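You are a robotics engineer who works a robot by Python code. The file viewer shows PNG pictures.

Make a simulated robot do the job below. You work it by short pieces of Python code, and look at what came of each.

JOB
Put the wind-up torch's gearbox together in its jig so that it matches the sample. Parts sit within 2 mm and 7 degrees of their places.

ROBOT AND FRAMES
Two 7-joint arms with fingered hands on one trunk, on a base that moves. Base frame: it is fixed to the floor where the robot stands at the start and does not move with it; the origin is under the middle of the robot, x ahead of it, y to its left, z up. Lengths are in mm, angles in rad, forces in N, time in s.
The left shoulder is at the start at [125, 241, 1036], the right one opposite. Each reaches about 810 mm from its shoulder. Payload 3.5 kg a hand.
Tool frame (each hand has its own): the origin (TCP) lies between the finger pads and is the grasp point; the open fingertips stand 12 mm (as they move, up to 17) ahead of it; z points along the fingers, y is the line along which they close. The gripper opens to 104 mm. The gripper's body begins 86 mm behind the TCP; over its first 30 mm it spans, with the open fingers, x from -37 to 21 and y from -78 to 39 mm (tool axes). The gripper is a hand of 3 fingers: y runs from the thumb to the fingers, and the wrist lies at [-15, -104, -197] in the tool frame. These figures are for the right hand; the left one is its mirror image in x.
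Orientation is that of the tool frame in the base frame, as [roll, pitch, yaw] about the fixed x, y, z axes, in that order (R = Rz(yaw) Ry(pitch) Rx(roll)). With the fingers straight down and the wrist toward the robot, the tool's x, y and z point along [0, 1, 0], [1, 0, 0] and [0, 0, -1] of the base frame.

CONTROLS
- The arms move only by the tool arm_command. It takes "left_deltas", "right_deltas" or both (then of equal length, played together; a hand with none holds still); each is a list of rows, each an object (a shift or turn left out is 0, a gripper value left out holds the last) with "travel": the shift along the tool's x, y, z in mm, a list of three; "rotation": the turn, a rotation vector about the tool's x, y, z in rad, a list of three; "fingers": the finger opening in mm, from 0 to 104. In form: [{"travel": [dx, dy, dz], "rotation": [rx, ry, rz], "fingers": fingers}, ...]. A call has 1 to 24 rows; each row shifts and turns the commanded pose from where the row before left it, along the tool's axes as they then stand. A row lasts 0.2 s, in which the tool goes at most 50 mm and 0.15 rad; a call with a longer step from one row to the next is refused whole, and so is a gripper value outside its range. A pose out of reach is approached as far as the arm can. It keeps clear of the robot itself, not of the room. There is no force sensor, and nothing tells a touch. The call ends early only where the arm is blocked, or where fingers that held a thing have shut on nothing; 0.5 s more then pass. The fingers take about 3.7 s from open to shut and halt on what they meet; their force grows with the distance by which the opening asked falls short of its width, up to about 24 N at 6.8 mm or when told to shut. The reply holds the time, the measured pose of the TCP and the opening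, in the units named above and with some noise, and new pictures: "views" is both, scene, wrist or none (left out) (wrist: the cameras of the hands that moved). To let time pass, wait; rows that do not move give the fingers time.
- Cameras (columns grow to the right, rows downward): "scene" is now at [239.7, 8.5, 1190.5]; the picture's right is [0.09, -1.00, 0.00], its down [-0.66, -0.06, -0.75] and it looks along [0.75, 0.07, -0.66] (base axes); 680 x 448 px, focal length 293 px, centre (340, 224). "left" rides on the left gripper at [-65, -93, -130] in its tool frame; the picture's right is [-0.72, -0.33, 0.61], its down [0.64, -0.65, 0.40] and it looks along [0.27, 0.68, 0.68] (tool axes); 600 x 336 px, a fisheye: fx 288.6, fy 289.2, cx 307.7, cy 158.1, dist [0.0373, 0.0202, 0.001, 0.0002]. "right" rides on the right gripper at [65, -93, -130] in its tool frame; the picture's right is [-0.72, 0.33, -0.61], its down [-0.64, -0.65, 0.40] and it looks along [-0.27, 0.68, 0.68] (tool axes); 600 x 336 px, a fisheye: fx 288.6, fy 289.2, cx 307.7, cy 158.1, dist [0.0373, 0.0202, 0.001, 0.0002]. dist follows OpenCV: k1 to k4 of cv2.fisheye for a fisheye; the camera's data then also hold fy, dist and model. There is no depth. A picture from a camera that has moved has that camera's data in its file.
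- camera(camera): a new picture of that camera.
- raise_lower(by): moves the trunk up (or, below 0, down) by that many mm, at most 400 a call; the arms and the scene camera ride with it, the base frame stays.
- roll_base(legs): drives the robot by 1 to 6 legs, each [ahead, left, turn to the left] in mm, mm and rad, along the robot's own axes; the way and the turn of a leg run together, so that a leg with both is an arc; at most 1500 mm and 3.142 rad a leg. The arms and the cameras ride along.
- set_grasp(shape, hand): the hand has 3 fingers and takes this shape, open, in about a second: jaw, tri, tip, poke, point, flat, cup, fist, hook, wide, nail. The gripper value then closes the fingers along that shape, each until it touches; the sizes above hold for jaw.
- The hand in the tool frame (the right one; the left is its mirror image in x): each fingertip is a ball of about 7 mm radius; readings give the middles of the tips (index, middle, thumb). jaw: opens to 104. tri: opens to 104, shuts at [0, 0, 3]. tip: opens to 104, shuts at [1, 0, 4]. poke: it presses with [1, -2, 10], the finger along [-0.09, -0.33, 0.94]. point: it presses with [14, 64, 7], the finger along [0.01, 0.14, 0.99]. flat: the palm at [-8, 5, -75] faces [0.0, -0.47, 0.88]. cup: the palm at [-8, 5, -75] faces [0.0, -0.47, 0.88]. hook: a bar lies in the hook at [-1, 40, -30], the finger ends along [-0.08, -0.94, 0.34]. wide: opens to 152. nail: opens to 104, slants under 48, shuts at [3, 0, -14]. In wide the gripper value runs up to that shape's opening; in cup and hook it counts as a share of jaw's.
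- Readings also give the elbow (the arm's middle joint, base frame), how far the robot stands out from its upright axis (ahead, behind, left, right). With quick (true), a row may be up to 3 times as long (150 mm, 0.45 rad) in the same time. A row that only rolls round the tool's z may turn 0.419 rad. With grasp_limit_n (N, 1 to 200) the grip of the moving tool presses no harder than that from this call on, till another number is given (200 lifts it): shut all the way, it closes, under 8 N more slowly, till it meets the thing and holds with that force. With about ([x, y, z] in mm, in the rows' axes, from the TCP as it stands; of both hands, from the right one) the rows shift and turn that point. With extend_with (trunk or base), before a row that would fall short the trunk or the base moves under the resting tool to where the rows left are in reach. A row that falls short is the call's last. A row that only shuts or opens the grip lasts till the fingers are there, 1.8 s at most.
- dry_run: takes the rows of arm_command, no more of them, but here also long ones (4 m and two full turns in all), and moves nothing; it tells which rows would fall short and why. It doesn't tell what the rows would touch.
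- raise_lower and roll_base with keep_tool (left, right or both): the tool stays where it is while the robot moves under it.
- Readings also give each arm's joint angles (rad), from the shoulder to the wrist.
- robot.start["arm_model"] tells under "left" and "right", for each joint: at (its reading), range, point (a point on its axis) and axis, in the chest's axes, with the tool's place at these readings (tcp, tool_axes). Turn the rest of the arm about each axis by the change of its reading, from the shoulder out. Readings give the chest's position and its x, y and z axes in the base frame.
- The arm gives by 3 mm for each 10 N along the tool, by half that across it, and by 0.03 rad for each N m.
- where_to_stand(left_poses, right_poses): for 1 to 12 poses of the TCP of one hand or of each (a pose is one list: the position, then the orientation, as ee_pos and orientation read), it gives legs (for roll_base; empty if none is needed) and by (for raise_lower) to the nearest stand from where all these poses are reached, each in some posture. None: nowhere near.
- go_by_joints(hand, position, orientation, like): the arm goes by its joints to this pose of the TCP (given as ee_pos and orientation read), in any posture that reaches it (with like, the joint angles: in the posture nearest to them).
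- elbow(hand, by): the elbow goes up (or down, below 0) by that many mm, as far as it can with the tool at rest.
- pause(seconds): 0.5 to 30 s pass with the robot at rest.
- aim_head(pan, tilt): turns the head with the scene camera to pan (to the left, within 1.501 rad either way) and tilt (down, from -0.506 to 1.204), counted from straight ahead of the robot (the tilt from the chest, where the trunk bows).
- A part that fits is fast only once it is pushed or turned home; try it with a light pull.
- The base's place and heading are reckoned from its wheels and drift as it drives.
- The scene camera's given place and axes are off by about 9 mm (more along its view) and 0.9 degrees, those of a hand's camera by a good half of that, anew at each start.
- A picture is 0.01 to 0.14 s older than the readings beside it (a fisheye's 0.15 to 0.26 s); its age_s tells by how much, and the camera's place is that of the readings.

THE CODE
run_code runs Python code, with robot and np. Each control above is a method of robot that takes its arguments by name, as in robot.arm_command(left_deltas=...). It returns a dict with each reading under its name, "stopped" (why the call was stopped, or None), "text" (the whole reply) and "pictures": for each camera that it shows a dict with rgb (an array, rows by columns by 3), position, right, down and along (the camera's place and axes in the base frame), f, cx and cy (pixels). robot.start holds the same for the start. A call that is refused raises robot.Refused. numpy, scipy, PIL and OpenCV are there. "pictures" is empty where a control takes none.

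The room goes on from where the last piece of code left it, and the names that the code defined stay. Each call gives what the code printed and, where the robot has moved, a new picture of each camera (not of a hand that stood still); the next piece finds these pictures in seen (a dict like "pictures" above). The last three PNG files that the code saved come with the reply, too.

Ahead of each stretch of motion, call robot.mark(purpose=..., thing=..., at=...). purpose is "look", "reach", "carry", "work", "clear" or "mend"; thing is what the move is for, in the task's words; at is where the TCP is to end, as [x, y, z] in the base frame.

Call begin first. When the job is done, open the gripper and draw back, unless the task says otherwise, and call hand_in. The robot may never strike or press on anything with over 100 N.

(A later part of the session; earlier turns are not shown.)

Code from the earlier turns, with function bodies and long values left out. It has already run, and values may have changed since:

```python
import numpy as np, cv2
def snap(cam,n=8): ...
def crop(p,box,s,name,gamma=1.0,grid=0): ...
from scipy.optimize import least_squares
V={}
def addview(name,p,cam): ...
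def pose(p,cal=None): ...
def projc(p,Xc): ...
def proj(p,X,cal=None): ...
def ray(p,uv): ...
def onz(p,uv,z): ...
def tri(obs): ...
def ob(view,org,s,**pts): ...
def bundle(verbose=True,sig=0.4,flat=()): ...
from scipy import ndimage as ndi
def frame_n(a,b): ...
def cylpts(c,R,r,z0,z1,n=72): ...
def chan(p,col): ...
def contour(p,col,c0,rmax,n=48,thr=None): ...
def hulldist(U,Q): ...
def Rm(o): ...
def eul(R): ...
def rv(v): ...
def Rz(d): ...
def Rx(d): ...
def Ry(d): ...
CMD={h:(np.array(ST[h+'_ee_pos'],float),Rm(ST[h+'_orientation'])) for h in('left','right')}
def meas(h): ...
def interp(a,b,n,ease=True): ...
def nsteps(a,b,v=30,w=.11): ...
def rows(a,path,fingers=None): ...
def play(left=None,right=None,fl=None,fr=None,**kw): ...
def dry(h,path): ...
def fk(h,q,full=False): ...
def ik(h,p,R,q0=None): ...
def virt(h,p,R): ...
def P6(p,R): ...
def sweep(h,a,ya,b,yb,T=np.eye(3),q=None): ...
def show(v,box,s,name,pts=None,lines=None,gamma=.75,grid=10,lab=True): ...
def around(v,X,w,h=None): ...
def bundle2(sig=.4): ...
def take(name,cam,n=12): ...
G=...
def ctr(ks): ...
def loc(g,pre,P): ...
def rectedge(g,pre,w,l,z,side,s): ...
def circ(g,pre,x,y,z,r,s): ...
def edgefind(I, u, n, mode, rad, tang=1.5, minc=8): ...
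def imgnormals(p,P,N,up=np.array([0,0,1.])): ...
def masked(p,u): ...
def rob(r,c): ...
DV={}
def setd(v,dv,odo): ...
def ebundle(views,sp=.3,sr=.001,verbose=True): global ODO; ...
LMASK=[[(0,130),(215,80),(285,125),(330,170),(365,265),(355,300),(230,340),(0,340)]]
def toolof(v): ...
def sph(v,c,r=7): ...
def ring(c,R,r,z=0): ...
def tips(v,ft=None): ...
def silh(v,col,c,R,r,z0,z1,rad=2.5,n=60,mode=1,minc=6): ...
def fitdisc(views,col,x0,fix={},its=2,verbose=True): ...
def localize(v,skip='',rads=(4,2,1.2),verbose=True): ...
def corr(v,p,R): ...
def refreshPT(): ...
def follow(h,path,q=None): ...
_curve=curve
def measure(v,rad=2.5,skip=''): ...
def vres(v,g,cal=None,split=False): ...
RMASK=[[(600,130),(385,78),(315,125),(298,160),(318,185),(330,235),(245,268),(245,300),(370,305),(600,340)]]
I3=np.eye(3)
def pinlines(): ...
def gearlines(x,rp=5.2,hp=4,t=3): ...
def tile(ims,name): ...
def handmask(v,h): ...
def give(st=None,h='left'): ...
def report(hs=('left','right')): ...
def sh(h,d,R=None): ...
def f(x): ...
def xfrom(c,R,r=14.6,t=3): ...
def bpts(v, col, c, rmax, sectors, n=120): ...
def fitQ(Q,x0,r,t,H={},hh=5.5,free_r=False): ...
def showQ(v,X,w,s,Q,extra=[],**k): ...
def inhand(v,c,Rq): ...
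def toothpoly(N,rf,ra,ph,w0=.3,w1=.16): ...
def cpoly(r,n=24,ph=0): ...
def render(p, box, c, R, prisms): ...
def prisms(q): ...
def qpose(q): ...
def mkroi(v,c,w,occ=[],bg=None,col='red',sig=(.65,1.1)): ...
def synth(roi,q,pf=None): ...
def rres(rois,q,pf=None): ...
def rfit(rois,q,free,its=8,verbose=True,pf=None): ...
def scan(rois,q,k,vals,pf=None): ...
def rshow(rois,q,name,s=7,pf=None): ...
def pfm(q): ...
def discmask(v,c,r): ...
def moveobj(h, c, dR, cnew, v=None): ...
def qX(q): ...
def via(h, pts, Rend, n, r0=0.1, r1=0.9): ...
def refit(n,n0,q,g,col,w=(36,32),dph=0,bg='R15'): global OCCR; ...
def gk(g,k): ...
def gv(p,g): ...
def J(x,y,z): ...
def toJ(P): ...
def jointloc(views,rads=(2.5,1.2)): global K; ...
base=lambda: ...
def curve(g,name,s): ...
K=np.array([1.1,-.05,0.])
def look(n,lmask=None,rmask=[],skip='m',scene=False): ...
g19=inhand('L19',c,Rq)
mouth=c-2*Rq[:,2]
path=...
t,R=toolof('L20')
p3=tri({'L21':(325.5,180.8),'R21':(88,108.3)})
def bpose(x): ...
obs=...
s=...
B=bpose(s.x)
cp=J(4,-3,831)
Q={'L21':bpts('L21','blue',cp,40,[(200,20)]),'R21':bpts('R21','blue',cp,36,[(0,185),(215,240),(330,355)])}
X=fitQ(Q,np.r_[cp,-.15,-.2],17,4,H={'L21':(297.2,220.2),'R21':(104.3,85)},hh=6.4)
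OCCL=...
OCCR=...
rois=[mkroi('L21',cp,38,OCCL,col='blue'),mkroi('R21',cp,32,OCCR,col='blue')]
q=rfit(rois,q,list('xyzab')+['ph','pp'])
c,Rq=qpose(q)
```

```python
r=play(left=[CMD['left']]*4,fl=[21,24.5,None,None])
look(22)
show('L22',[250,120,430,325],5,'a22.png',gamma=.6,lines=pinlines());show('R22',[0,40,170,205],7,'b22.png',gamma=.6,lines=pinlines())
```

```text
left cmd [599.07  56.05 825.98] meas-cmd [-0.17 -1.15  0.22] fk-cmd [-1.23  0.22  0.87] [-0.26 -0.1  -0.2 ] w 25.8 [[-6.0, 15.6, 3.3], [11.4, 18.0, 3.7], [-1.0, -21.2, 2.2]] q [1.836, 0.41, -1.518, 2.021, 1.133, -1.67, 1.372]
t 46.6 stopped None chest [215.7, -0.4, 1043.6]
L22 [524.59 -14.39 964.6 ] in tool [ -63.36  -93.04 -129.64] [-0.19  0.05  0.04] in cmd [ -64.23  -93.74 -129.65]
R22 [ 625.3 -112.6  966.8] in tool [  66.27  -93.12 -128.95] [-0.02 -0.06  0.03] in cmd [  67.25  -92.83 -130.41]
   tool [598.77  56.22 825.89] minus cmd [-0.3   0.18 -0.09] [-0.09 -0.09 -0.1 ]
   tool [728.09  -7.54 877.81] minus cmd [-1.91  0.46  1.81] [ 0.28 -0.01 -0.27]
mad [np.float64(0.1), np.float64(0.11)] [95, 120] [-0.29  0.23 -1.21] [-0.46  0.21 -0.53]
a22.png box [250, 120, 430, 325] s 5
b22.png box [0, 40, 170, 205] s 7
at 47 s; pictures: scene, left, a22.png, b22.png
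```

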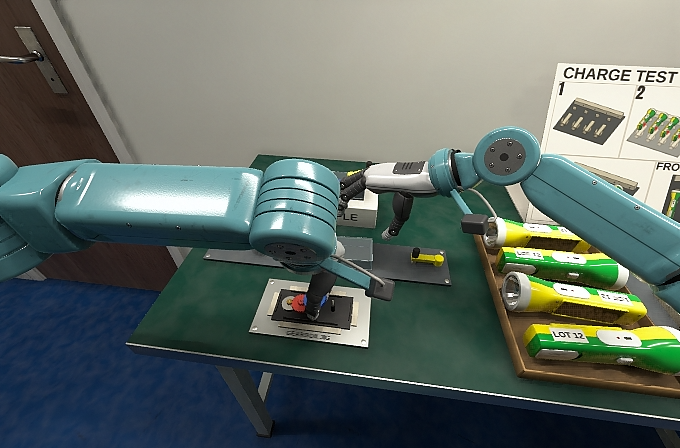

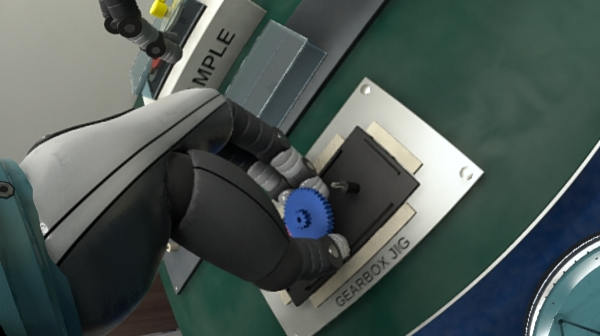

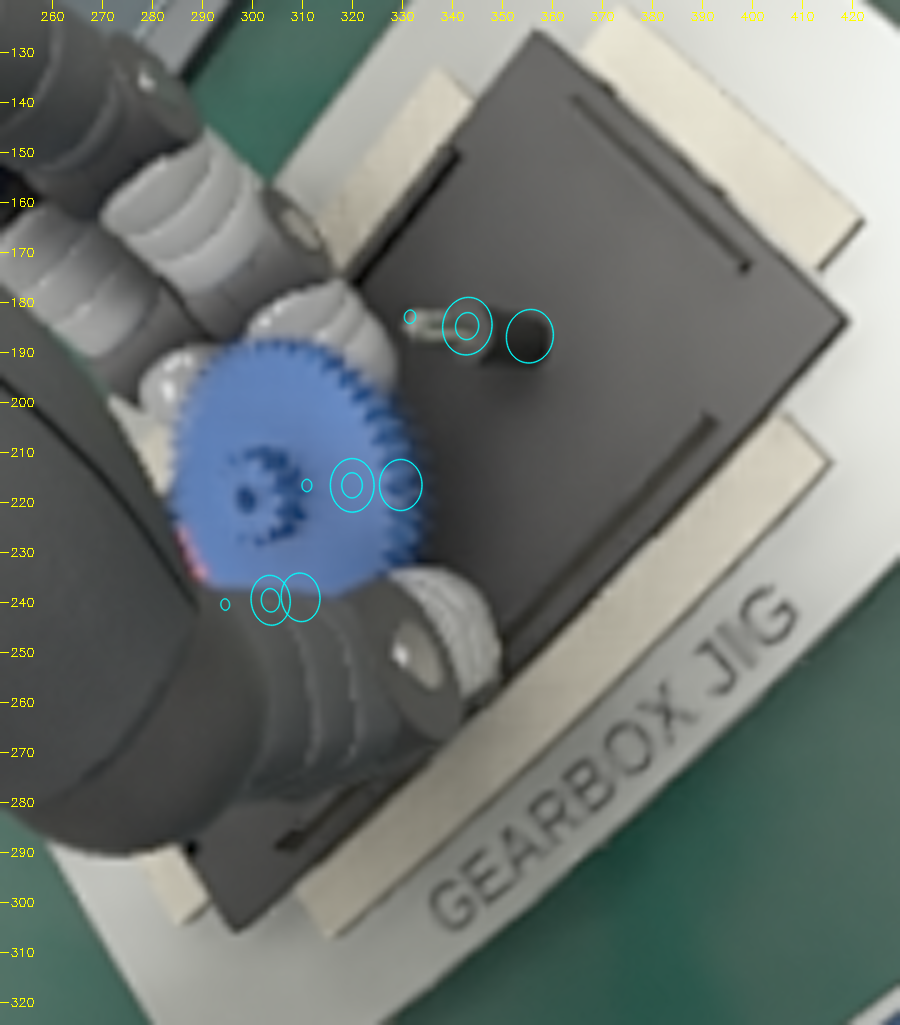

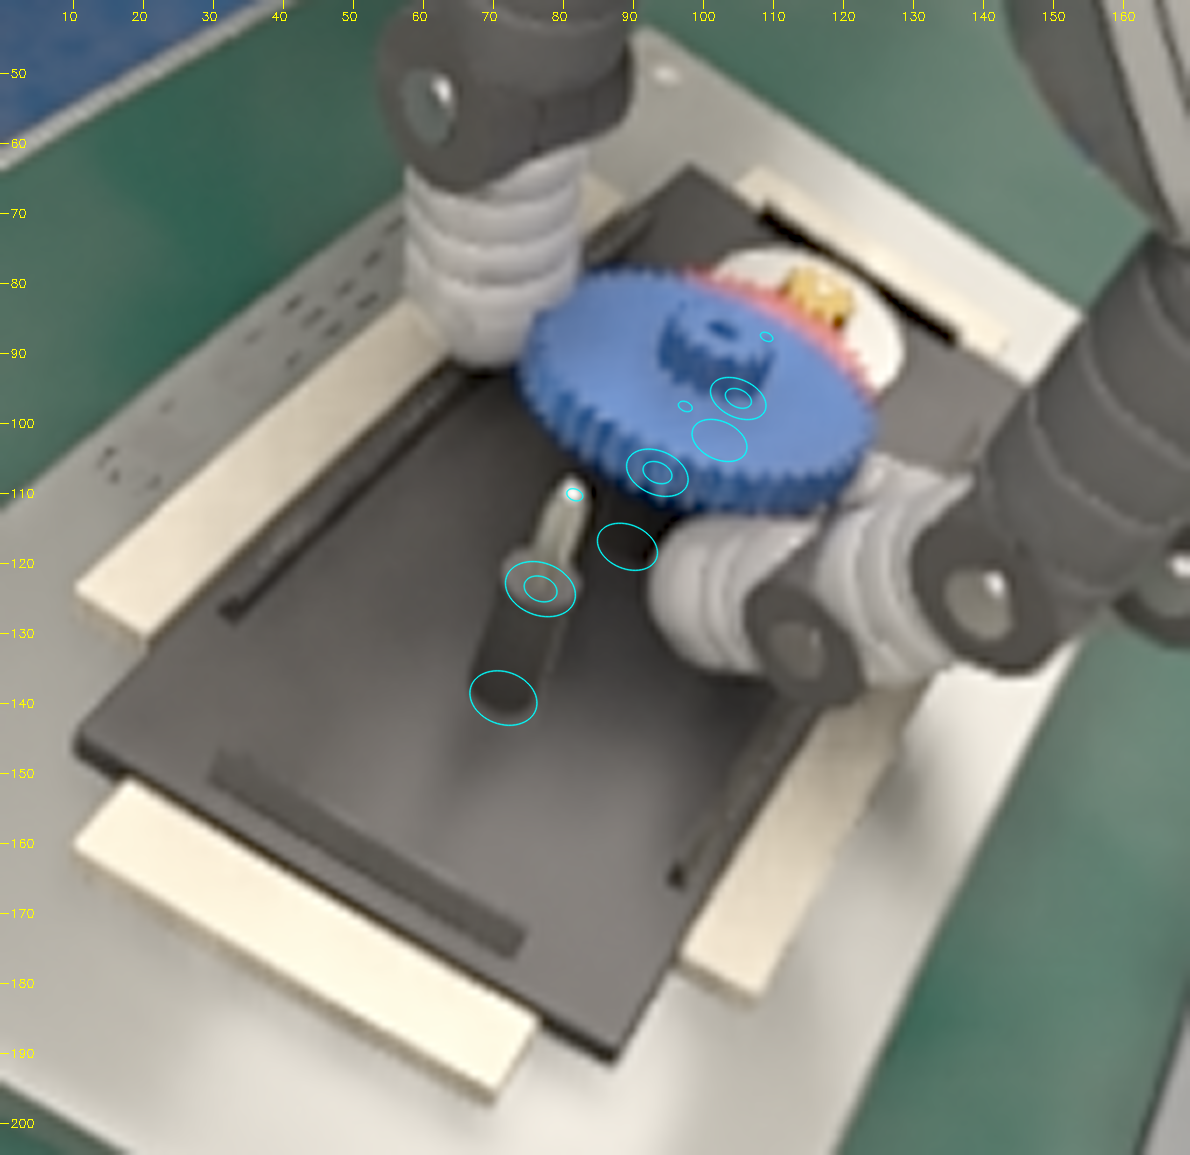

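```python
look(23)
cp=J(0,-4,829)
Q={'L23':bpts('L23','blue',cp,40,[(170,20)]),'R23':bpts('R23','blue',cp,36,[(215,185)])}
def darkspot(v,u0,r=3):
    I=ndi.gaussian_filter(V[v]['rgb']@[.3,.59,.11],.8); x0,y0=int(round(u0[0])),int(round(u0[1])); W=I[y0-r:y0+r+1,x0-r:x0+r+1]; j,i=np.unravel_index(W.argmin(),W.shape); return np.array([x0-r+i,y0-r+j])
X=fitQ(Q,np.r_[cp,-.05,-.05],17,4)
q.update(x=X[0],y=X[1],z=X[2],a=np.degrees(X[3]),b=np.degrees(X[4]))
OCCL=[[(270,215),(284,222),(291,234),(313,236),(324,232),(336,230),(348,240),(352,262),(270,262)],[(298,170),(335,170),(333,205),(325,205),(314,194),(303,189)],[(275,185),(297,185),(287,205),(286,220),(275,220)]]
OCCR=[[(55,50),(85,50),(85,79),(77,88),(74,96),(55,96)],[(90,140),(90,114),(97,111),(113,111),(121,106),(126,100),(140,100),(140,140)],cpoly(4)+[82,110]]
rois=[mkroi('L23',cp,38,OCCL,col='blue'),mkroi('R23',cp,32,OCCR,col='blue',bg='R15')]
q=rfit(rois,q,list('xyzab')); q,_=scan(rois,q,'ph',q['ph']+np.arange(-4,4.5,1)); q,_=scan(rois,q,'pp',q['pp']+np.arange(-15,15,3)); q=rfit(rois,q,list('xyzab')+['ph','pp'])
c,Rq=qpose(q); print('pin tip in gear frame',(J(0,-4,827.2)-c)@Rq,'tips',(tips('L23')-c)@Rq,[toJ(x) for x in tips('L23')])
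tile([show(v,around(v,cp,ww),s,None,lines=gearlines(qX(q),t=4)+pinlines()) for v,ww,s in(('L23',55,7),('R23',48,8))],'a23.png')
```

```text
L23 [524.6 -14.4 964.6] in tool [ -63.37  -93.03 -129.64] [-0.19  0.05  0.04] in cmd [ -64.24  -93.73 -129.66]
R23 [ 625.3 -112.6  966.8] in tool [  66.27  -93.12 -128.95] [-0.02 -0.06  0.03] in cmd [  67.25  -92.83 -130.41]
   tool [598.77  56.21 825.9 ] minus cmd [-0.29  0.17 -0.08] [-0.09 -0.09 -0.1 ]
   tool [728.09  -7.54 877.82] minus cmd [-1.91  0.46  1.82] [ 0.28 -0.02 -0.28]
mad [np.float64(0.11), np.float64(0.11)] [94, 121] [-0.29  0.22 -1.21] [-0.47  0.21 -0.52]
fit [600.46  58.88 829.12] r 17.0 tilt [-11.48  -4.46] rms 1.08 sd [0.23 0.3  0.31 0.68 0.91]
x=600.65(0.02) y=58.96(0.03) z=828.96(0.03) a=-9.52(0.12) b=-4.06(0.15) rms 3.7 J [  0.69  -2.3  828.96]
x=600.64(0.02) y=58.76(0.03) z=829.18(0.03) a=-9.79(0.10) b=-3.95(0.13) ph=7.47(0.12) pp=14.54(0.40) rms 3.384 J [  0.69  -2.5  829.18]
pin tip in gear frame [-0.9  -1.11 -2.14] tips [[ 10.59  -8.07 -13.11]
 [ 16.05   8.21  -9.41]
 [-22.9   -0.14   0.9 ]] [array([ 12.54, -12.11, 818.39]), array([ 17.09,   4.81, 819.63]), array([-22.19,  -3.62, 828.52])]
None box [253, 161, 363, 271] s 7
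None box [50, 47, 146, 143] s 8
at 47 s; pictures: a23.png
```

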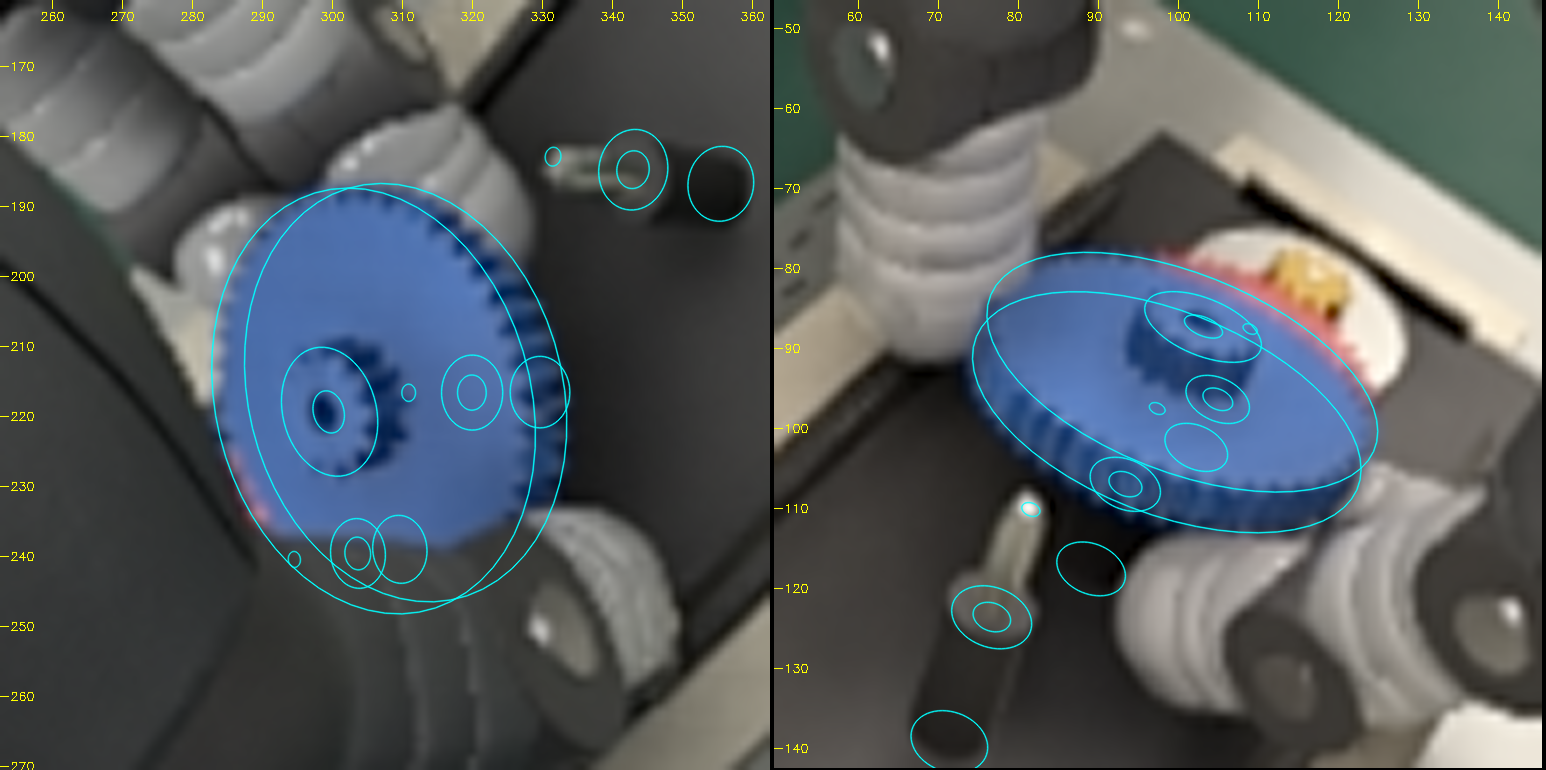

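```python
def patchshift(v0,v1,P,w=5,guess=(0,0,0)):
    I0=np.log(V[v0]['rgb'].mean(2)+8); I1=np.log(V[v1]['rgb'].mean(2)+8)
    u0=proj(V[v0],P)[0]; u1=proj(V[v1],P+np.array(guess))[0]; yy,xx=np.mgrid[-w:w+.1:.5,-w:w+.1:.5]; xx=xx.ravel();yy=yy.ravel()
    g=lambda I,u:ndi.map_coordinates(I,[u[1]+yy,u[0]+xx],order=3,mode='nearest')
    T=g(I0,u0); A=np.c_[T,np.ones_like(T),xx,yy]; Pj=np.linalg.pinv(A)
    def f(u): b=g(I1,u); return (b-A@(Pj@b))/b.std()
    s=least_squares(f,u1,diff_step=1e-4); return s.x,s.fun.std()
J0=lambda x,y,z:loc(G,'j',[x,y,z])[0]
BF={'P3base':(0,-31.5,808),'ribNR':(-24.3,-41,809),'ribFR':(24.3,-41,809),'ribR1':(-17,-55,809.3),'ribR2':(17,-55,809.3),'cNR':(-26.7,-57.7,807),'cFR':(26.7,-57.7,807),'cNL':(-26.7,57.7,807.8),'cFL':(26.7,57.7,807.8),'mot':(8,44.5,813.6)}
def basefit(v,names,ref='R15'):
    global K
    ob={}
    for k in names:
        u,e=patchshift(ref,v,J0(*BF[k]),4,(K[0],K[1],0)); ob[k]=u; print(k,(onz(V[v],u,BF[k][2])-J0(*BF[k]))[:2],round(e,2))
    s=least_squares(lambda x:np.concatenate([proj(V[v],loc(gk(G,x),'j',BF[k]))[0]-u for k,u in ob.items()]),K,loss='soft_l1',f_scale=.15); K=s.x; print('K',K,s.fun.std())
basefit('R23',['P3base','ribNR','ribFR','ribR1','ribR2','cNR','cFR','cNL','mot'])
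print('ball centre in gear frame',(J(0,-4,825.7)-c)@Rq,'mouth',toJ(c-2*Rq[:,2]))
Ks=K.copy(); K=np.zeros(3); basefit('R5',list(BF)); K=Ks
```

```text
P3base [0.57 0.75] 0.12
ribNR [0.57 0.74] 0.26
ribFR [0.39 0.8 ] 0.4
ribR1 [0.65 0.85] 0.29
ribR2 [0.66 0.89] 0.17
cNR [0.51 0.77] 0.07
cFR [0.61 0.74] 0.11
cNL [0.86 0.63] 0.07
mot [0.86 0.75] 0.14
K [ 0.67  0.78 -0.1 ] 0.12376775764995127
ball centre in gear frame [-1.44 -0.05 -3.45] mouth [  1.32  -3.64 827.21]
P3base [-0.02  0.32] 0.1
ribNR [0.04 0.25] 0.12
ribFR [0.07 0.22] 0.09
ribR1 [0.04 0.28] 0.16
ribR2 [0.01 0.24] 0.14
cNR [0.01 0.25] 0.06
cFR [0.1  0.33] 0.11
cNL [0.07 0.16] 0.06
cFL [0.1  0.16] 0.1
mot [0.04 0.31] 0.1
K [ 0.04  0.26 -0.01] 0.05251726880095195
at 47 s; pictures: none, as the robot has not moved
```

```python
K[1]-=.15
g23=inhand('L23',c,Rq)
tgt=sh('left',[-1.45,-.25,0]); robot.mark(purpose='mend',thing='blue gear',at=[float(x) for x in tgt[0]-[0,0,2]])
r=play(left=[tgt]*3)
look(24); q=refit(24,23,q,g23,'blue',w=(38,32)); c,Rq=qpose(q)
print('ball centre in gear frame',(J(0,-4,825.7)-c)@Rq,'mouth',toJ(c-2*Rq[:,2]),[toJ(x) for x in tips('L24')])
```

```text
left cmd [597.62  55.8  825.98] meas-cmd [0.18 0.6  0.82] fk-cmd [-1.06 -0.49  1.2 ] [-0.26 -0.13 -0.39] w 23.4 [[-5.9, 17.9, 3.4], [11.2, 19.1, 4.6], [-0.8, -19.4, 3.3]] q [1.836, 0.408, -1.517, 2.025, 1.133, -1.672, 1.374]
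t 47.5 stopped None chest [215.8, -0.5, 1043.6]
L24 [523.6 -14.4 964.4] in tool [ -65.04  -92.38 -129.18] [-0.13  0.04 -0.14] in cmd [ -63.94  -93.28 -129.52]
R24 [ 625.2 -112.6  966.7] in tool [  66.36  -93.11 -129.06] [-0.02 -0.06  0.03] in cmd [  67.35  -92.89 -130.33]
   tool [597.91  55.97 826.37] minus cmd [0.29 0.17 0.38] [-0.2  -0.18 -0.17]
   tool [728.02  -7.46 877.74] minus cmd [-1.98  0.54  1.74] [ 0.29  0.   -0.27]
mad [np.float64(0.09), np.float64(0.12)] [97, 123] [-0.45  0.34 -0.51] [-0.4   0.27 -0.48]
by own camera [  0.3   -3.44 829.64]
x=601.85(0.02) y=58.84(0.03) z=829.20(0.03) a=-4.81(0.10) b=-2.07(0.13) ph=2.88(0.10) pp=-11.49(0.37) rms 3.235 J [  2.36  -3.02 829.2 ]
None box [262, 173, 350, 261] s 8
None box [55, 49, 143, 137] s 8
ball centre in gear frame [-2.53 -0.58 -3.47] mouth [  2.44  -3.19 827.2 ] [array([ 14.39, -13.18, 818.28]), array([ 17.56,   3.7 , 818.96]), array([-21.04,  -4.39, 827.5 ])]
at 48 s; pictures: scene, a24.png
```

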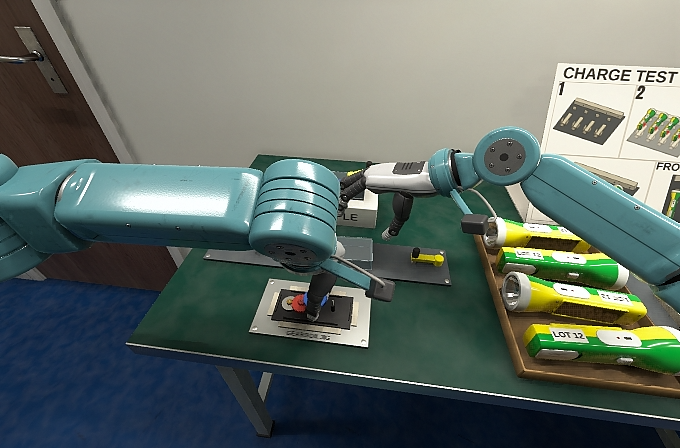

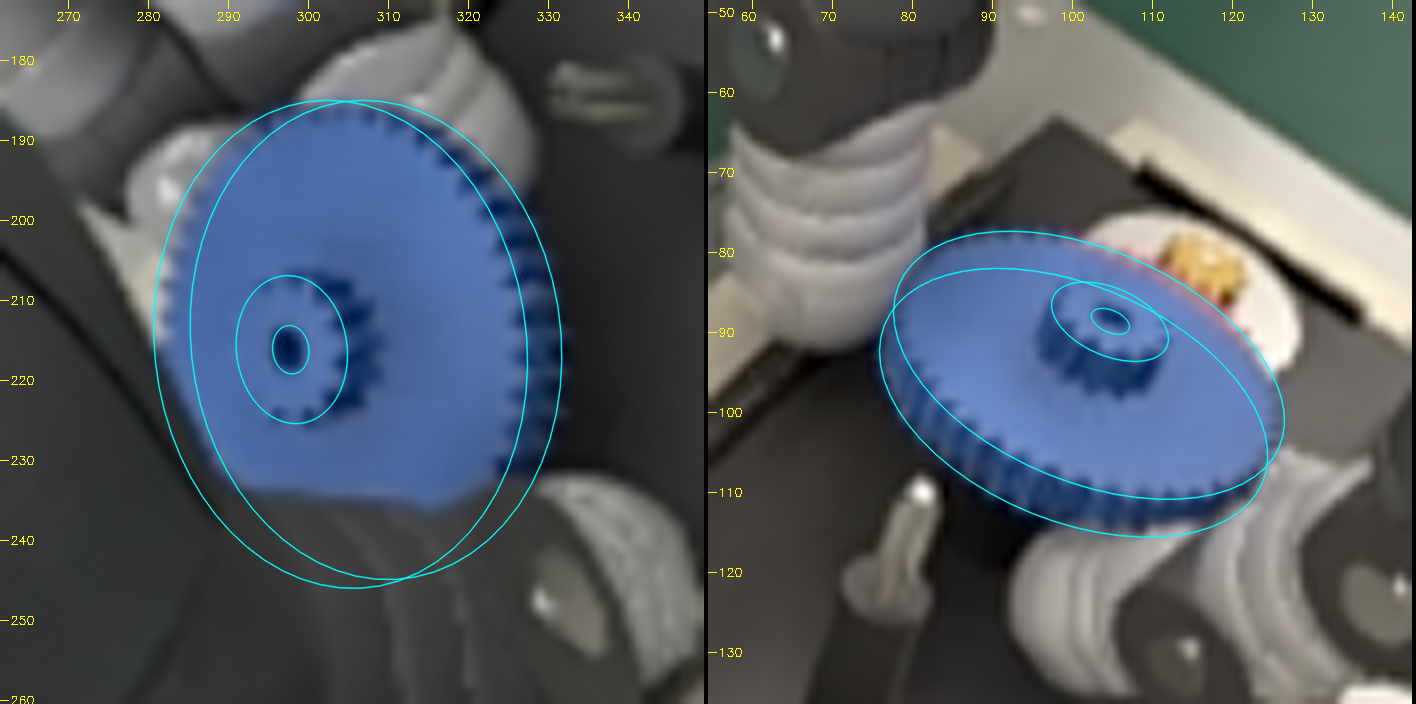

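```python
g24=inhand('L24',c,Rq)
tgt=sh('left',[-2.3,-.65,.1]); r=play(left=interp(CMD['left'],tgt,2,False)+[tgt]*3)
look(25); q=refit(25,24,q,g24,'blue',w=(38,32)); c,Rq=qpose(q)
print('ball centre in gear frame',(J(0,-4,825.7)-c)@Rq,'mouth',toJ(c-2*Rq[:,2]),[toJ(x) for x in tips('L25')])
```

```text
left cmd [595.32  55.15 826.08] meas-cmd [1.28 0.25 0.42] fk-cmd [-0.09 -0.49  1.19] [-0.25 -0.17 -0.22] w 23.3 [[-7.2, 17.8, 4.5], [11.2, 19.1, 4.6], [-0.8, -19.4, 3.3]] q [1.836, 0.405, -1.517, 2.028, 1.133, -1.676, 1.382]
t 49.0 stopped None chest [215.7, -0.4, 1043.6]
L25 [521.  -16.6 965.1] in tool [ -66.45  -93.86 -129.94] [-0.07  0.06 -0.02] in cmd [ -65.43  -93.49 -130.28]
R25 [ 625.2 -112.5  966.7] in tool [  66.3   -92.99 -129.01] [-0.02 -0.06  0.03] in cmd [  67.38  -92.8  -130.3 ]
   tool [596.18  54.73 826.8 ] minus cmd [ 0.86 -0.42  0.72] [-0.21 -0.24 -0.09]
   tool [727.98  -7.45 877.73] minus cmd [-2.02  0.55  1.73] [ 0.25 -0.03 -0.28]
mad [np.float64(0.12), np.float64(0.1)] [93, 124] [ 0.36  1.23 -0.85] [-0.51  0.26 -0.48]
by own camera [  0.68  -4.34 829.63]
x=601.46(0.02) y=58.68(0.02) z=829.21(0.03) a=-1.19(0.09) b=-3.86(0.12) ph=2.87(0.10) pp=-11.05(0.33) rms 3.258 J [  1.97  -3.2  829.21]
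None box [260, 171, 348, 259] s 8
None box [55, 50, 143, 138] s 8
ball centre in gear frame [-2.24 -0.64 -3.38] mouth [  2.11  -3.23 827.21] [array([ 12.24, -15.59, 817.53]), array([ 15.89,   2.4 , 819.41]), array([-22.71,  -5.73, 827.91])]
at 49 s; pictures: scene, a25.png
```

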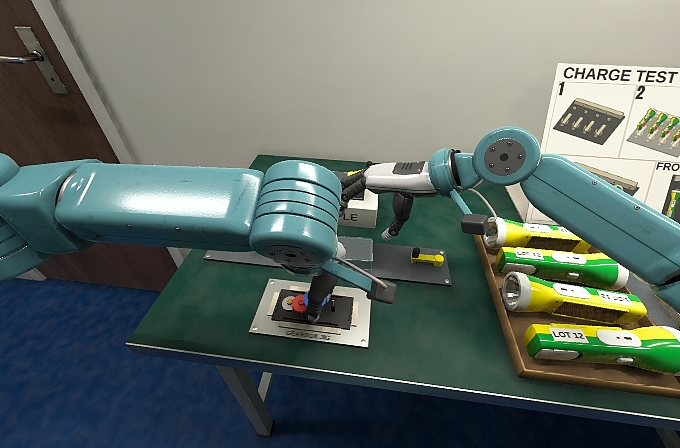

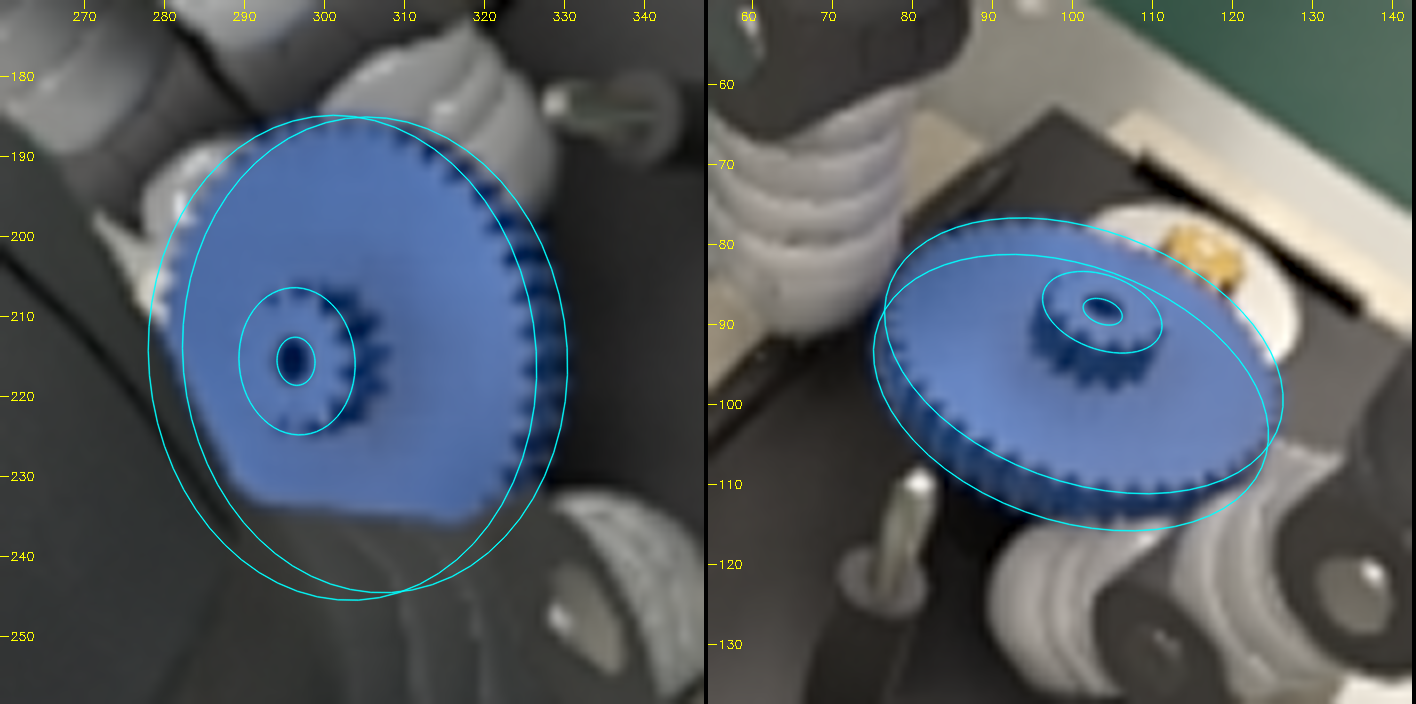

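```python
g25=inhand('L25',c,Rq); piv=J(15,-6,828); ax=Rz(-9)@[0,1,0]
path=[moveobj('left',piv,rv(-np.radians(8)*a*ax),piv+np.array([-2.6,-.8,-.2])*b,'L25') for a,b in((.15,.03),(.45,.1),(.8,.25),(1,.45),(1,.65),(1,.85),(1,1),(1,1),(1,1),(1,1))]
r=play(left=path)
look(26)
tile([show(v,around(v,c,ww),s,None,lines=gearlines(qX(q),t=4)) for v,ww,s in(('L26',55,7),('R26',48,8))],'a26.png'); print([toJ(x) for x in tips('L26')])
```

```text
left cmd [593.06  54.29 823.41] meas-cmd [-0.26  0.61  1.79] fk-cmd [-0.49  0.26  2.17] [-0.36 -0.05 -0.29] w 23.9 [[-5.7, 17.4, 3.6], [11.2, 19.1, 4.6], [-0.8, -19.4, 3.3]] q [1.829, 0.424, -1.553, 2.152, 0.983, -1.689, 1.489]
t 51.2 stopped None chest [215.7, -0.5, 1043.7]
L26 [501.2 -12.4 952.3] in tool [ -65.26  -91.64 -128.13] [-0.31 -0.12 -0.07] in cmd [ -63.22  -92.83 -129.94]
R26 [ 625.2 -112.6  966.8] in tool [  66.27  -93.08 -129.05] [-0.02 -0.06  0.03] in cmd [  67.35  -92.86 -130.42]
   tool [593.34  55.11 824.23] minus cmd [0.28 0.82 0.82] [-0.19 -0.01 -0.11]
   tool [728.05  -7.51 877.66] minus cmd [-1.95  0.49  1.66] [ 0.32 -0.03 -0.24]
mad [np.float64(0.13), np.float64(0.11)] [97, 133] [-0.44  0.27 -0.35] [-0.37  0.12 -0.77]
None box [243, 155, 353, 265] s 7
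None box [53, 47, 149, 143] s 8
[array([ 10.32, -14.06, 818.34]), array([ 13.85,   2.56, 819.31]), array([-25.54,  -5.49, 822.67])]
at 51 s; pictures: scene, left, a26.png
```

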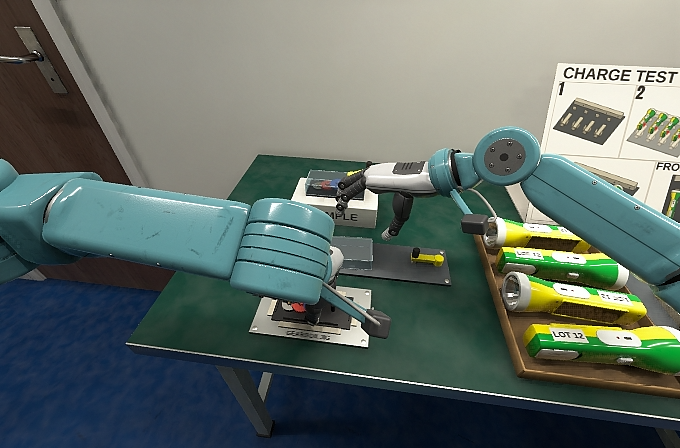

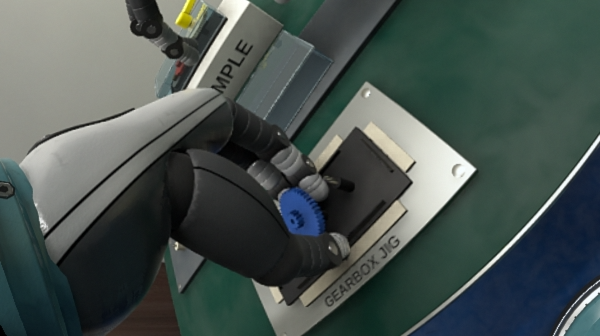

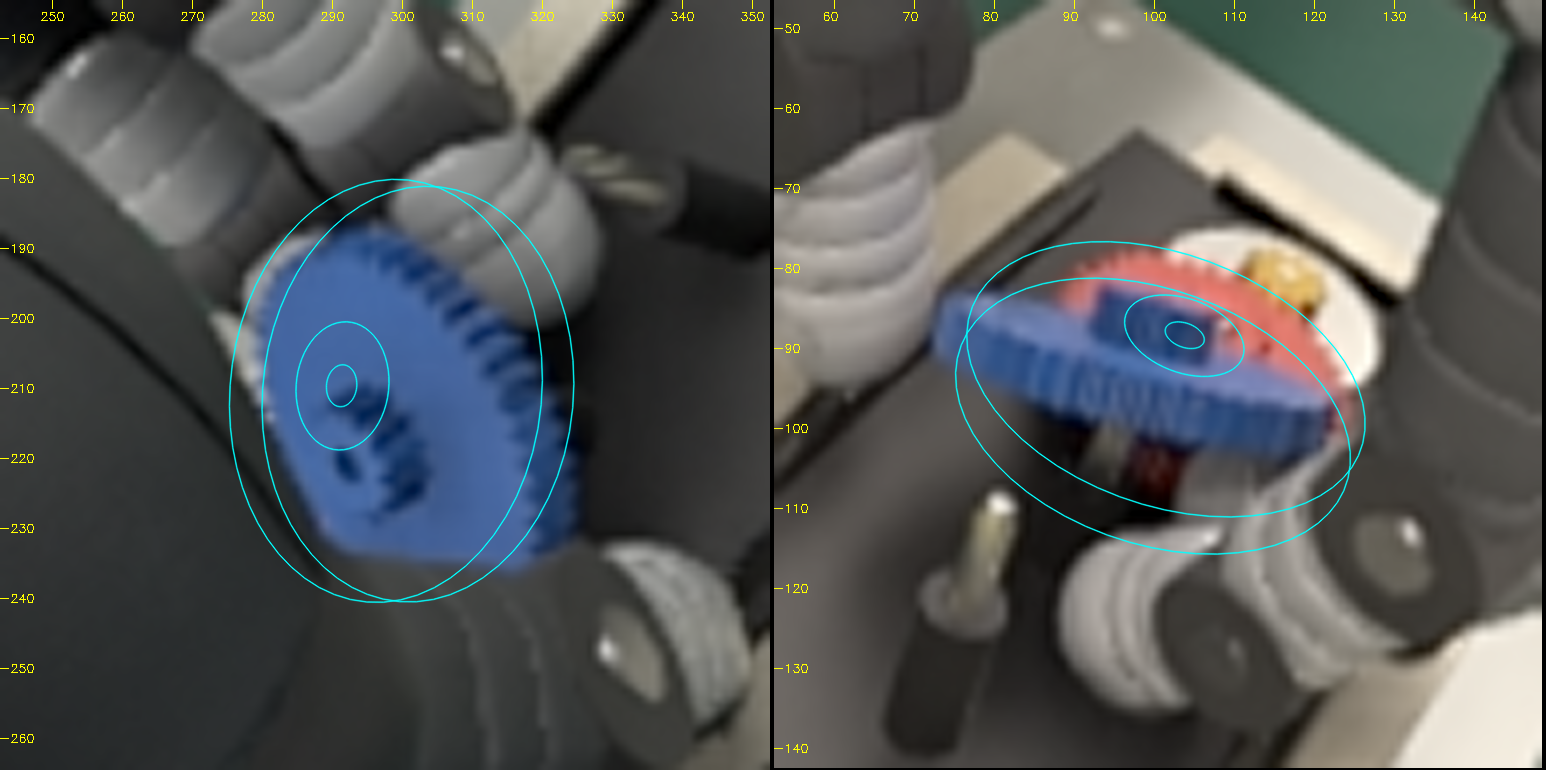

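```python
look(27); print(np.abs(V['R27']['rgb']-V['R26']['rgb'])[70:130,60:130].mean())
basefit('R27',['P3base','ribNR','ribR1','ribR2','cNR','cFR','cNL','mot'],ref='R5')
cp=J(0,-3,828)
Q={'L27':bpts('L27','blue',cp,40,[(215,30)]),'R27':bpts('R27','blue',cp,36,[(15,205)])}
X=fitQ(Q,np.r_[cp,-.5,-.2],17,4,H={'L27':(292,221)},hh=6.4)
q.update(x=X[0],y=X[1],z=X[2],a=np.degrees(X[3]),b=np.degrees(X[4]))
OCCL=[[(270,195),(281,205),(291,231),(313,234),(324,230),(336,230),(348,240),(352,262),(270,262)],[(298,170),(335,170),(333,205),(319,204),(303,189)],[(270,180),(292,183),(292,189),(283,198),(270,200)]]
OCCR=[[(50,50),(75,50),(75,96),(50,96)],[(88,103),(93,100),(105,102),(118,104),(126,98),(140,100),(140,140),(88,140)]]
rois=[mkroi('L27',cp,38,OCCL,col='blue'),mkroi('R27',cp,32,OCCR,col='blue',bg='R15')]
q=rfit(rois,q,list('xyzab')); q,_=scan(rois,q,'ph',q['ph']+np.arange(-4,4.5,1)); q,_=scan(rois,q,'pp',q['pp']+np.arange(-15,15,3)); q=rfit(rois,q,list('xyzab')+['ph','pp'])
c,Rq=qpose(q); print('ball centre in gear frame',(J(0,-4,825.7)-c)@Rq,'mouth',toJ(c-2*Rq[:,2]),'tips',(tips('L27')-c)@Rq)
P=ring(c,Rq,16.8,-2); print('lowest',toJ(P[P[:,2].argmin()]))
tile([show(v,around(v,cp,ww),s,None,lines=gearlines(qX(q),t=4)+pinlines()) for v,ww,s in(('L27',45,8),('R27',40,10))],'a27.png')
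```

```text
L27 [501.2 -12.4 952.3] in tool [ -65.26  -91.64 -128.13] [-0.31 -0.12 -0.07] in cmd [ -63.22  -92.83 -129.94]
R27 [ 625.2 -112.6  966.8] in tool [  66.27  -93.08 -129.05] [-0.02 -0.06  0.03] in cmd [  67.35  -92.86 -130.42]
   tool [593.34  55.11 824.23] minus cmd [0.28 0.82 0.82] [-0.19 -0.01 -0.11]
   tool [728.05  -7.5  877.65] minus cmd [-1.95  0.5   1.65] [ 0.32 -0.02 -0.24]
mad [np.float64(0.14), np.float64(0.11)] [97, 132] [-0.44  0.28 -0.34] [-0.36  0.13 -0.77]
1.4497156084656082
P3base [0.29 0.28] 0.1
ribNR [0.33 0.41] 0.21
ribR1 [0.31 0.35] 0.2
ribR2 [0.22 0.23] 0.19
cNR [0.28 0.35] 0.1
cFR [0.24 0.24] 0.08
cNL [0.39 0.48] 0.08
mot [0.19 0.36] 0.18
K [ 0.32  0.31 -0.06] 0.078813052278364
fit [598.29  60.59 828.29] r 17.0 tilt [-27.2  -14.35] rms 0.46 sd [0.18 0.11 0.23 0.82 0.45]
x=598.25(0.03) y=60.62(0.04) z=827.89(0.03) a=-28.35(0.14) b=-14.18(0.13) rms 3.83 J [ -0.98  -1.08 827.89]
x=598.41(0.03) y=60.53(0.03) z=827.95(0.03) a=-28.66(0.12) b=-14.33(0.12) ph=0.58(0.14) pp=-13.15(0.55) rms 3.591 J [ -0.82  -1.16 827.95]
ball centre in gear frame [-0.04 -1.42 -3.43] mouth [ -0.3   -2.08 826.25] tips [[  7.49  -6.26 -16.93]
 [ 12.87   7.97  -9.33]
 [-25.22  -1.53  -0.02]]
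lowest [ -7.07  10.44 817.34]
None box [256, 168, 346, 258] s 8
None box [57, 55, 137, 135] s 10
at 51 s; pictures: a27.png
```

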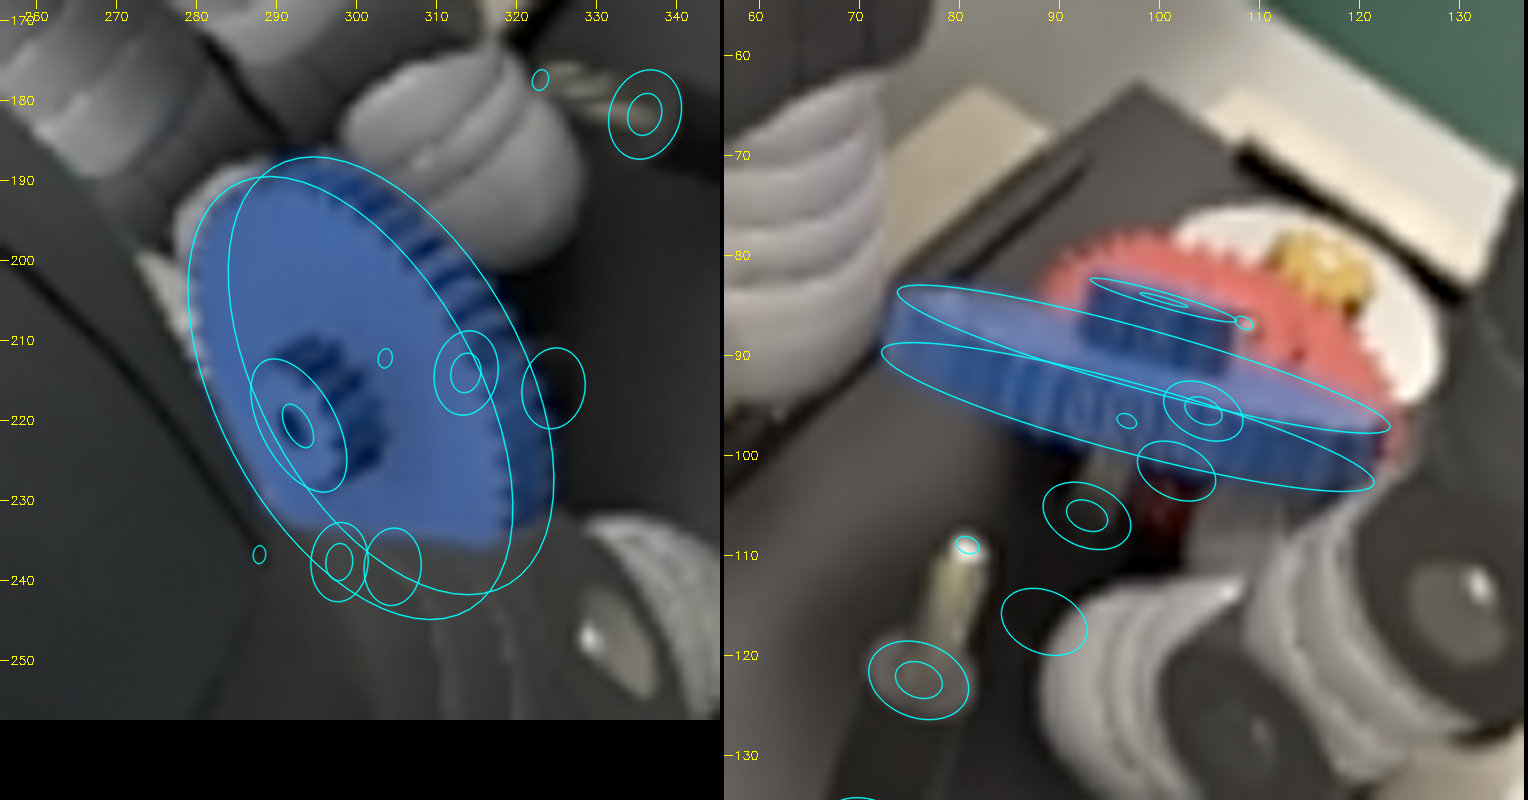

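```python
robot.mark(purpose='mend',thing='blue gear',at=[float(x) for x in CMD['left'][0]+[4,0,1]])
r=play(left=[sh('left',[x,0,z]) for x,z in((.5,.3),(1,.6),(1.5,1),(1.5,1),(1.5,1),(1.5,1))],fl=[28,31.5,35,None,None,None])
look(28)
tile([show(v,around(v,c,ww),s,None,lines=gearlines(qX(q),t=4)) for v,ww,s in(('L28',55,7),('R28',48,8))],'a28.png'); print([toJ(x) for x in tips('L28')])
```

```text
left cmd [594.56  54.29 824.41] meas-cmd [-0.66  0.91  1.79] fk-cmd [-0.29  0.76  1.78] [-0.21 -0.   -0.26] w 34.8 [[-5.4, 25.2, 3.9], [11.1, 23.3, 3.8], [-0.5, -25.6, 2.8]] q [1.831, 0.424, -1.552, 2.145, 0.986, -1.688, 1.482]
t 53.0 stopped None chest [215.6, -0.5, 1043.6]
L28 [501.8 -11.8 954.8] in tool [ -64.4   -92.52 -129.63] [-0.18  0.06 -0.19] in cmd [ -62.58  -93.94 -131.27]
R28 [ 625.1 -112.6  966.8] in tool [  66.39  -93.02 -129.02] [-0.02 -0.06  0.03] in cmd [  67.44  -92.89 -130.44]
   tool [594.51  54.93 825.34] minus cmd [-0.04  0.64  0.93] [-0.25  0.08 -0.22]
   tool [727.87  -7.54 877.83] minus cmd [-2.13  0.46  1.83] [ 0.31 -0.06 -0.23]
mad [np.float64(0.14), np.float64(0.11)] [99, 133] [ 0.2  -0.19 -1.52] [-0.47  0.09 -0.63]
None box [247, 163, 357, 273] s 7
None box [50, 45, 146, 141] s 8
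[array([ 19.54, -14.39, 818.44]), array([ 19.6 ,   2.06, 820.76]), array([-30.08,  -4.34, 824.93])]
at 53 s; pictures: scene, left, a28.png
```

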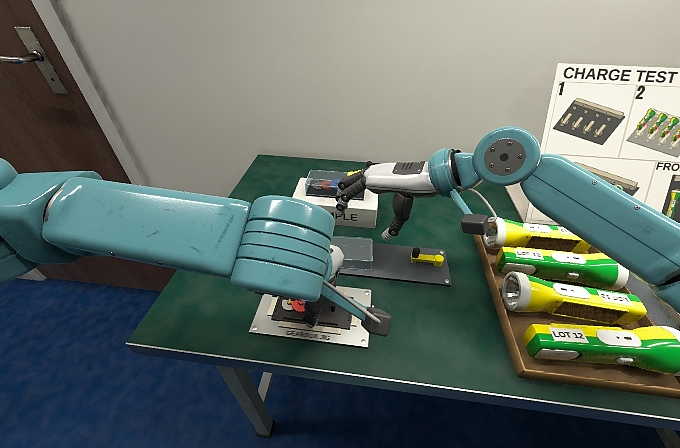

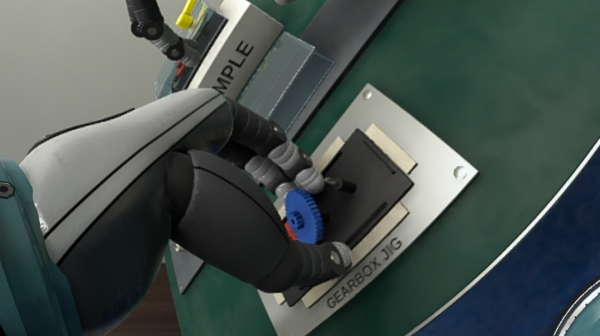

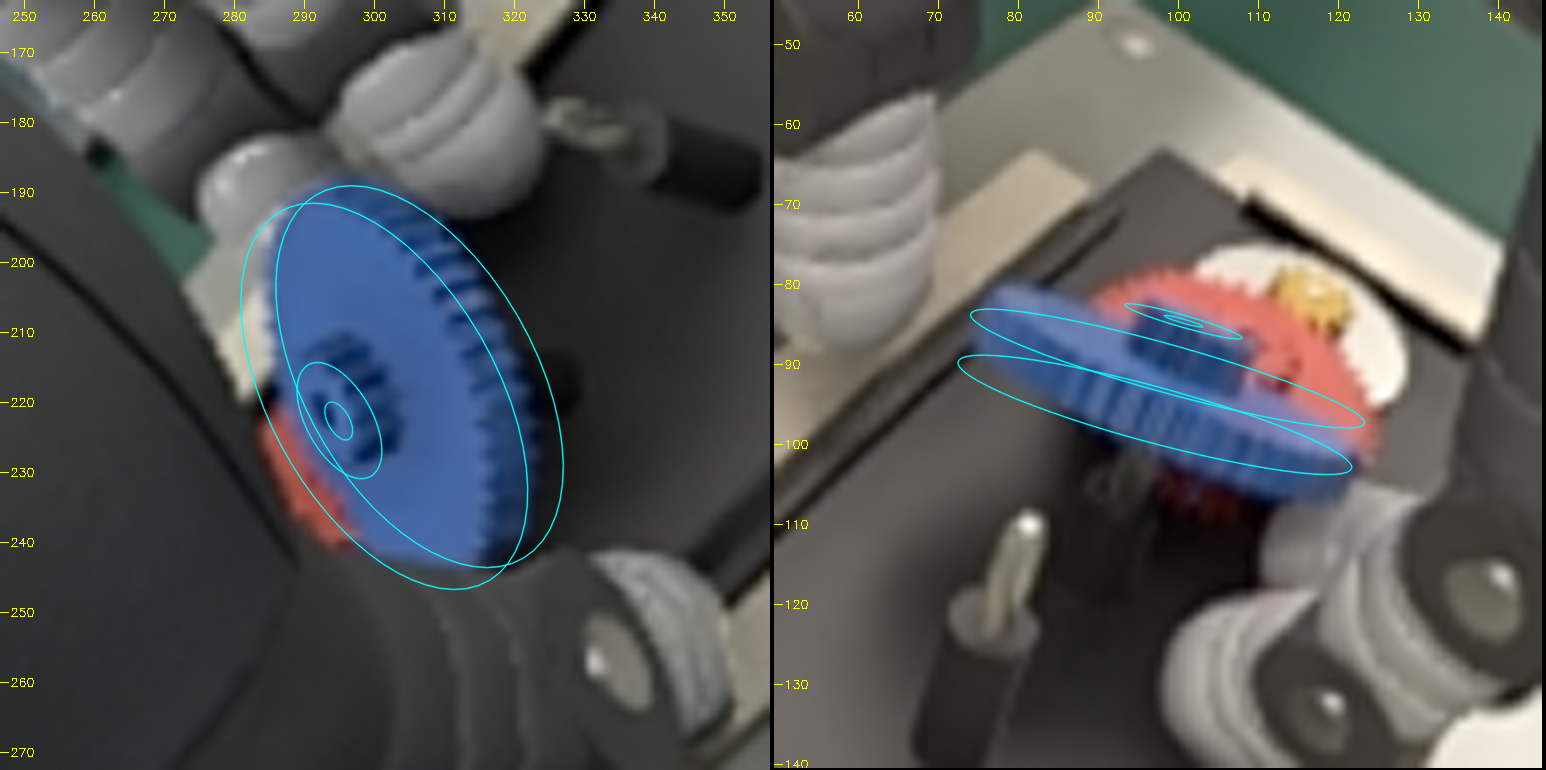

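```python
look(29); print(np.abs(V['R29']['rgb']-V['R28']['rgb'])[70:130,60:130].mean())
def fullfit(n,cp,q,secL,secR,a0,b0,H={},col='blue',w=(38,32)):
    l,r='L%d'%n,'R%d'%n
    Q={l:bpts(l,col,cp,40,secL),r:bpts(r,col,cp,36,secR)}
    X=fitQ(Q,np.r_[cp,np.radians(a0),np.radians(b0)],q['ra']-.5,4,H=H,hh=6.4)
    q={**q,'x':X[0],'y':X[1],'z':X[2],'a':np.degrees(X[3]),'b':np.degrees(X[4])}
    rois=[mkroi(l,cp,w[0],OCCL,col=col),mkroi(r,cp,w[1],OCCR,col=col,bg='R15')]
    q=rfit(rois,q,list('xyzab')); q,_=scan(rois,q,'ph',q['ph']+np.arange(-4,4.5,1)); q,_=scan(rois,q,'pp',q['pp']+np.arange(-15,15,3)); q=rfit(rois,q,list('xyzab')+['ph','pp'])
    c,Rq=qpose(q); print('ball centre in gear frame',(J(0,-4,825.7)-c)@Rq,'mouth',toJ(c-2*Rq[:,2]),'tips',(tips(l)-c)@Rq)
    P=ring(c,Rq,16.8,-2); print('lowest',toJ(P[P[:,2].argmin()]),'tip to lower edge',[np.linalg.norm(P-t,axis=1).min().round(1) for t in tips(l)])
    tile([show(v,around(v,cp,ww),s,None,lines=gearlines(qX(q),t=4)+[sph(v,t) for t in tips(l)]) for v,ww,s in((l,50,7),(r,48,8))],'a%d.png'%n)
    return q
OCCL=[[(270,222),(285,232),(297,240),(315,241),(324,238),(348,240),(352,262),(270,262)],[(270,165),(335,165),(326,196),(312,197),(300,190),(290,193),(287,220),(270,222)]]
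OCCR=[[(50,50),(73,50),(73,90),(50,90)],[(108,108),(120,105),(126,103),(140,100),(140,140),(98,140)]]
q=fullfit(29,J(0,-1,828),q,[(140,40)],[(15,225)],-30,-7)
```

```text
L29 [501.8 -11.8 954.8] in tool [ -64.4   -92.52 -129.63] [-0.18  0.06 -0.19] in cmd [ -62.58  -93.94 -131.27]
R29 [ 625.1 -112.6  966.8] in tool [  66.39  -93.02 -129.02] [-0.02 -0.06  0.03] in cmd [  67.44  -92.89 -130.44]
   tool [594.51  54.93 825.34] minus cmd [-0.04  0.64  0.93] [-0.25  0.08 -0.22]
   tool [727.87  -7.54 877.83] minus cmd [-2.13  0.46  1.83] [ 0.31 -0.06 -0.23]
mad [np.float64(0.14), np.float64(0.11)] [99, 133] [ 0.2  -0.19 -1.52] [-0.47  0.09 -0.63]
1.0725462962962962
fit [599.12  60.42 827.88] r 16.98 tilt [-30.49  -4.48] rms 0.65 sd [0.17 0.13 0.18 0.34 0.43]
x=598.80(0.03) y=60.66(0.03) z=827.73(0.03) a=-30.32(0.11) b=-4.91(0.12) rms 3.996 J [ -0.43  -1.01 827.73]
x=599.13(0.03) y=60.59(0.03) z=827.76(0.03) a=-30.48(0.10) b=-4.92(0.12) ph=-1.10(0.14) pp=-16.44(0.54) rms 3.839 J [ -0.1   -1.07 827.76]
ball centre in gear frame [-0.27 -1.48 -3.25] mouth [  0.11  -2.07 826.05] tips [[ 17.88  -7.08 -16.74]
 [ 19.23   5.92  -6.5 ]
 [-30.27  -0.9   -0.95]]
lowest [ -2.38  12.13 817.43] tip to lower edge [np.float64(15.0), np.float64(5.6), np.float64(13.5)]
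None box [251, 167, 351, 267] s 7
None box [51, 45, 147, 141] s 8
at 53 s; pictures: a29.png
```

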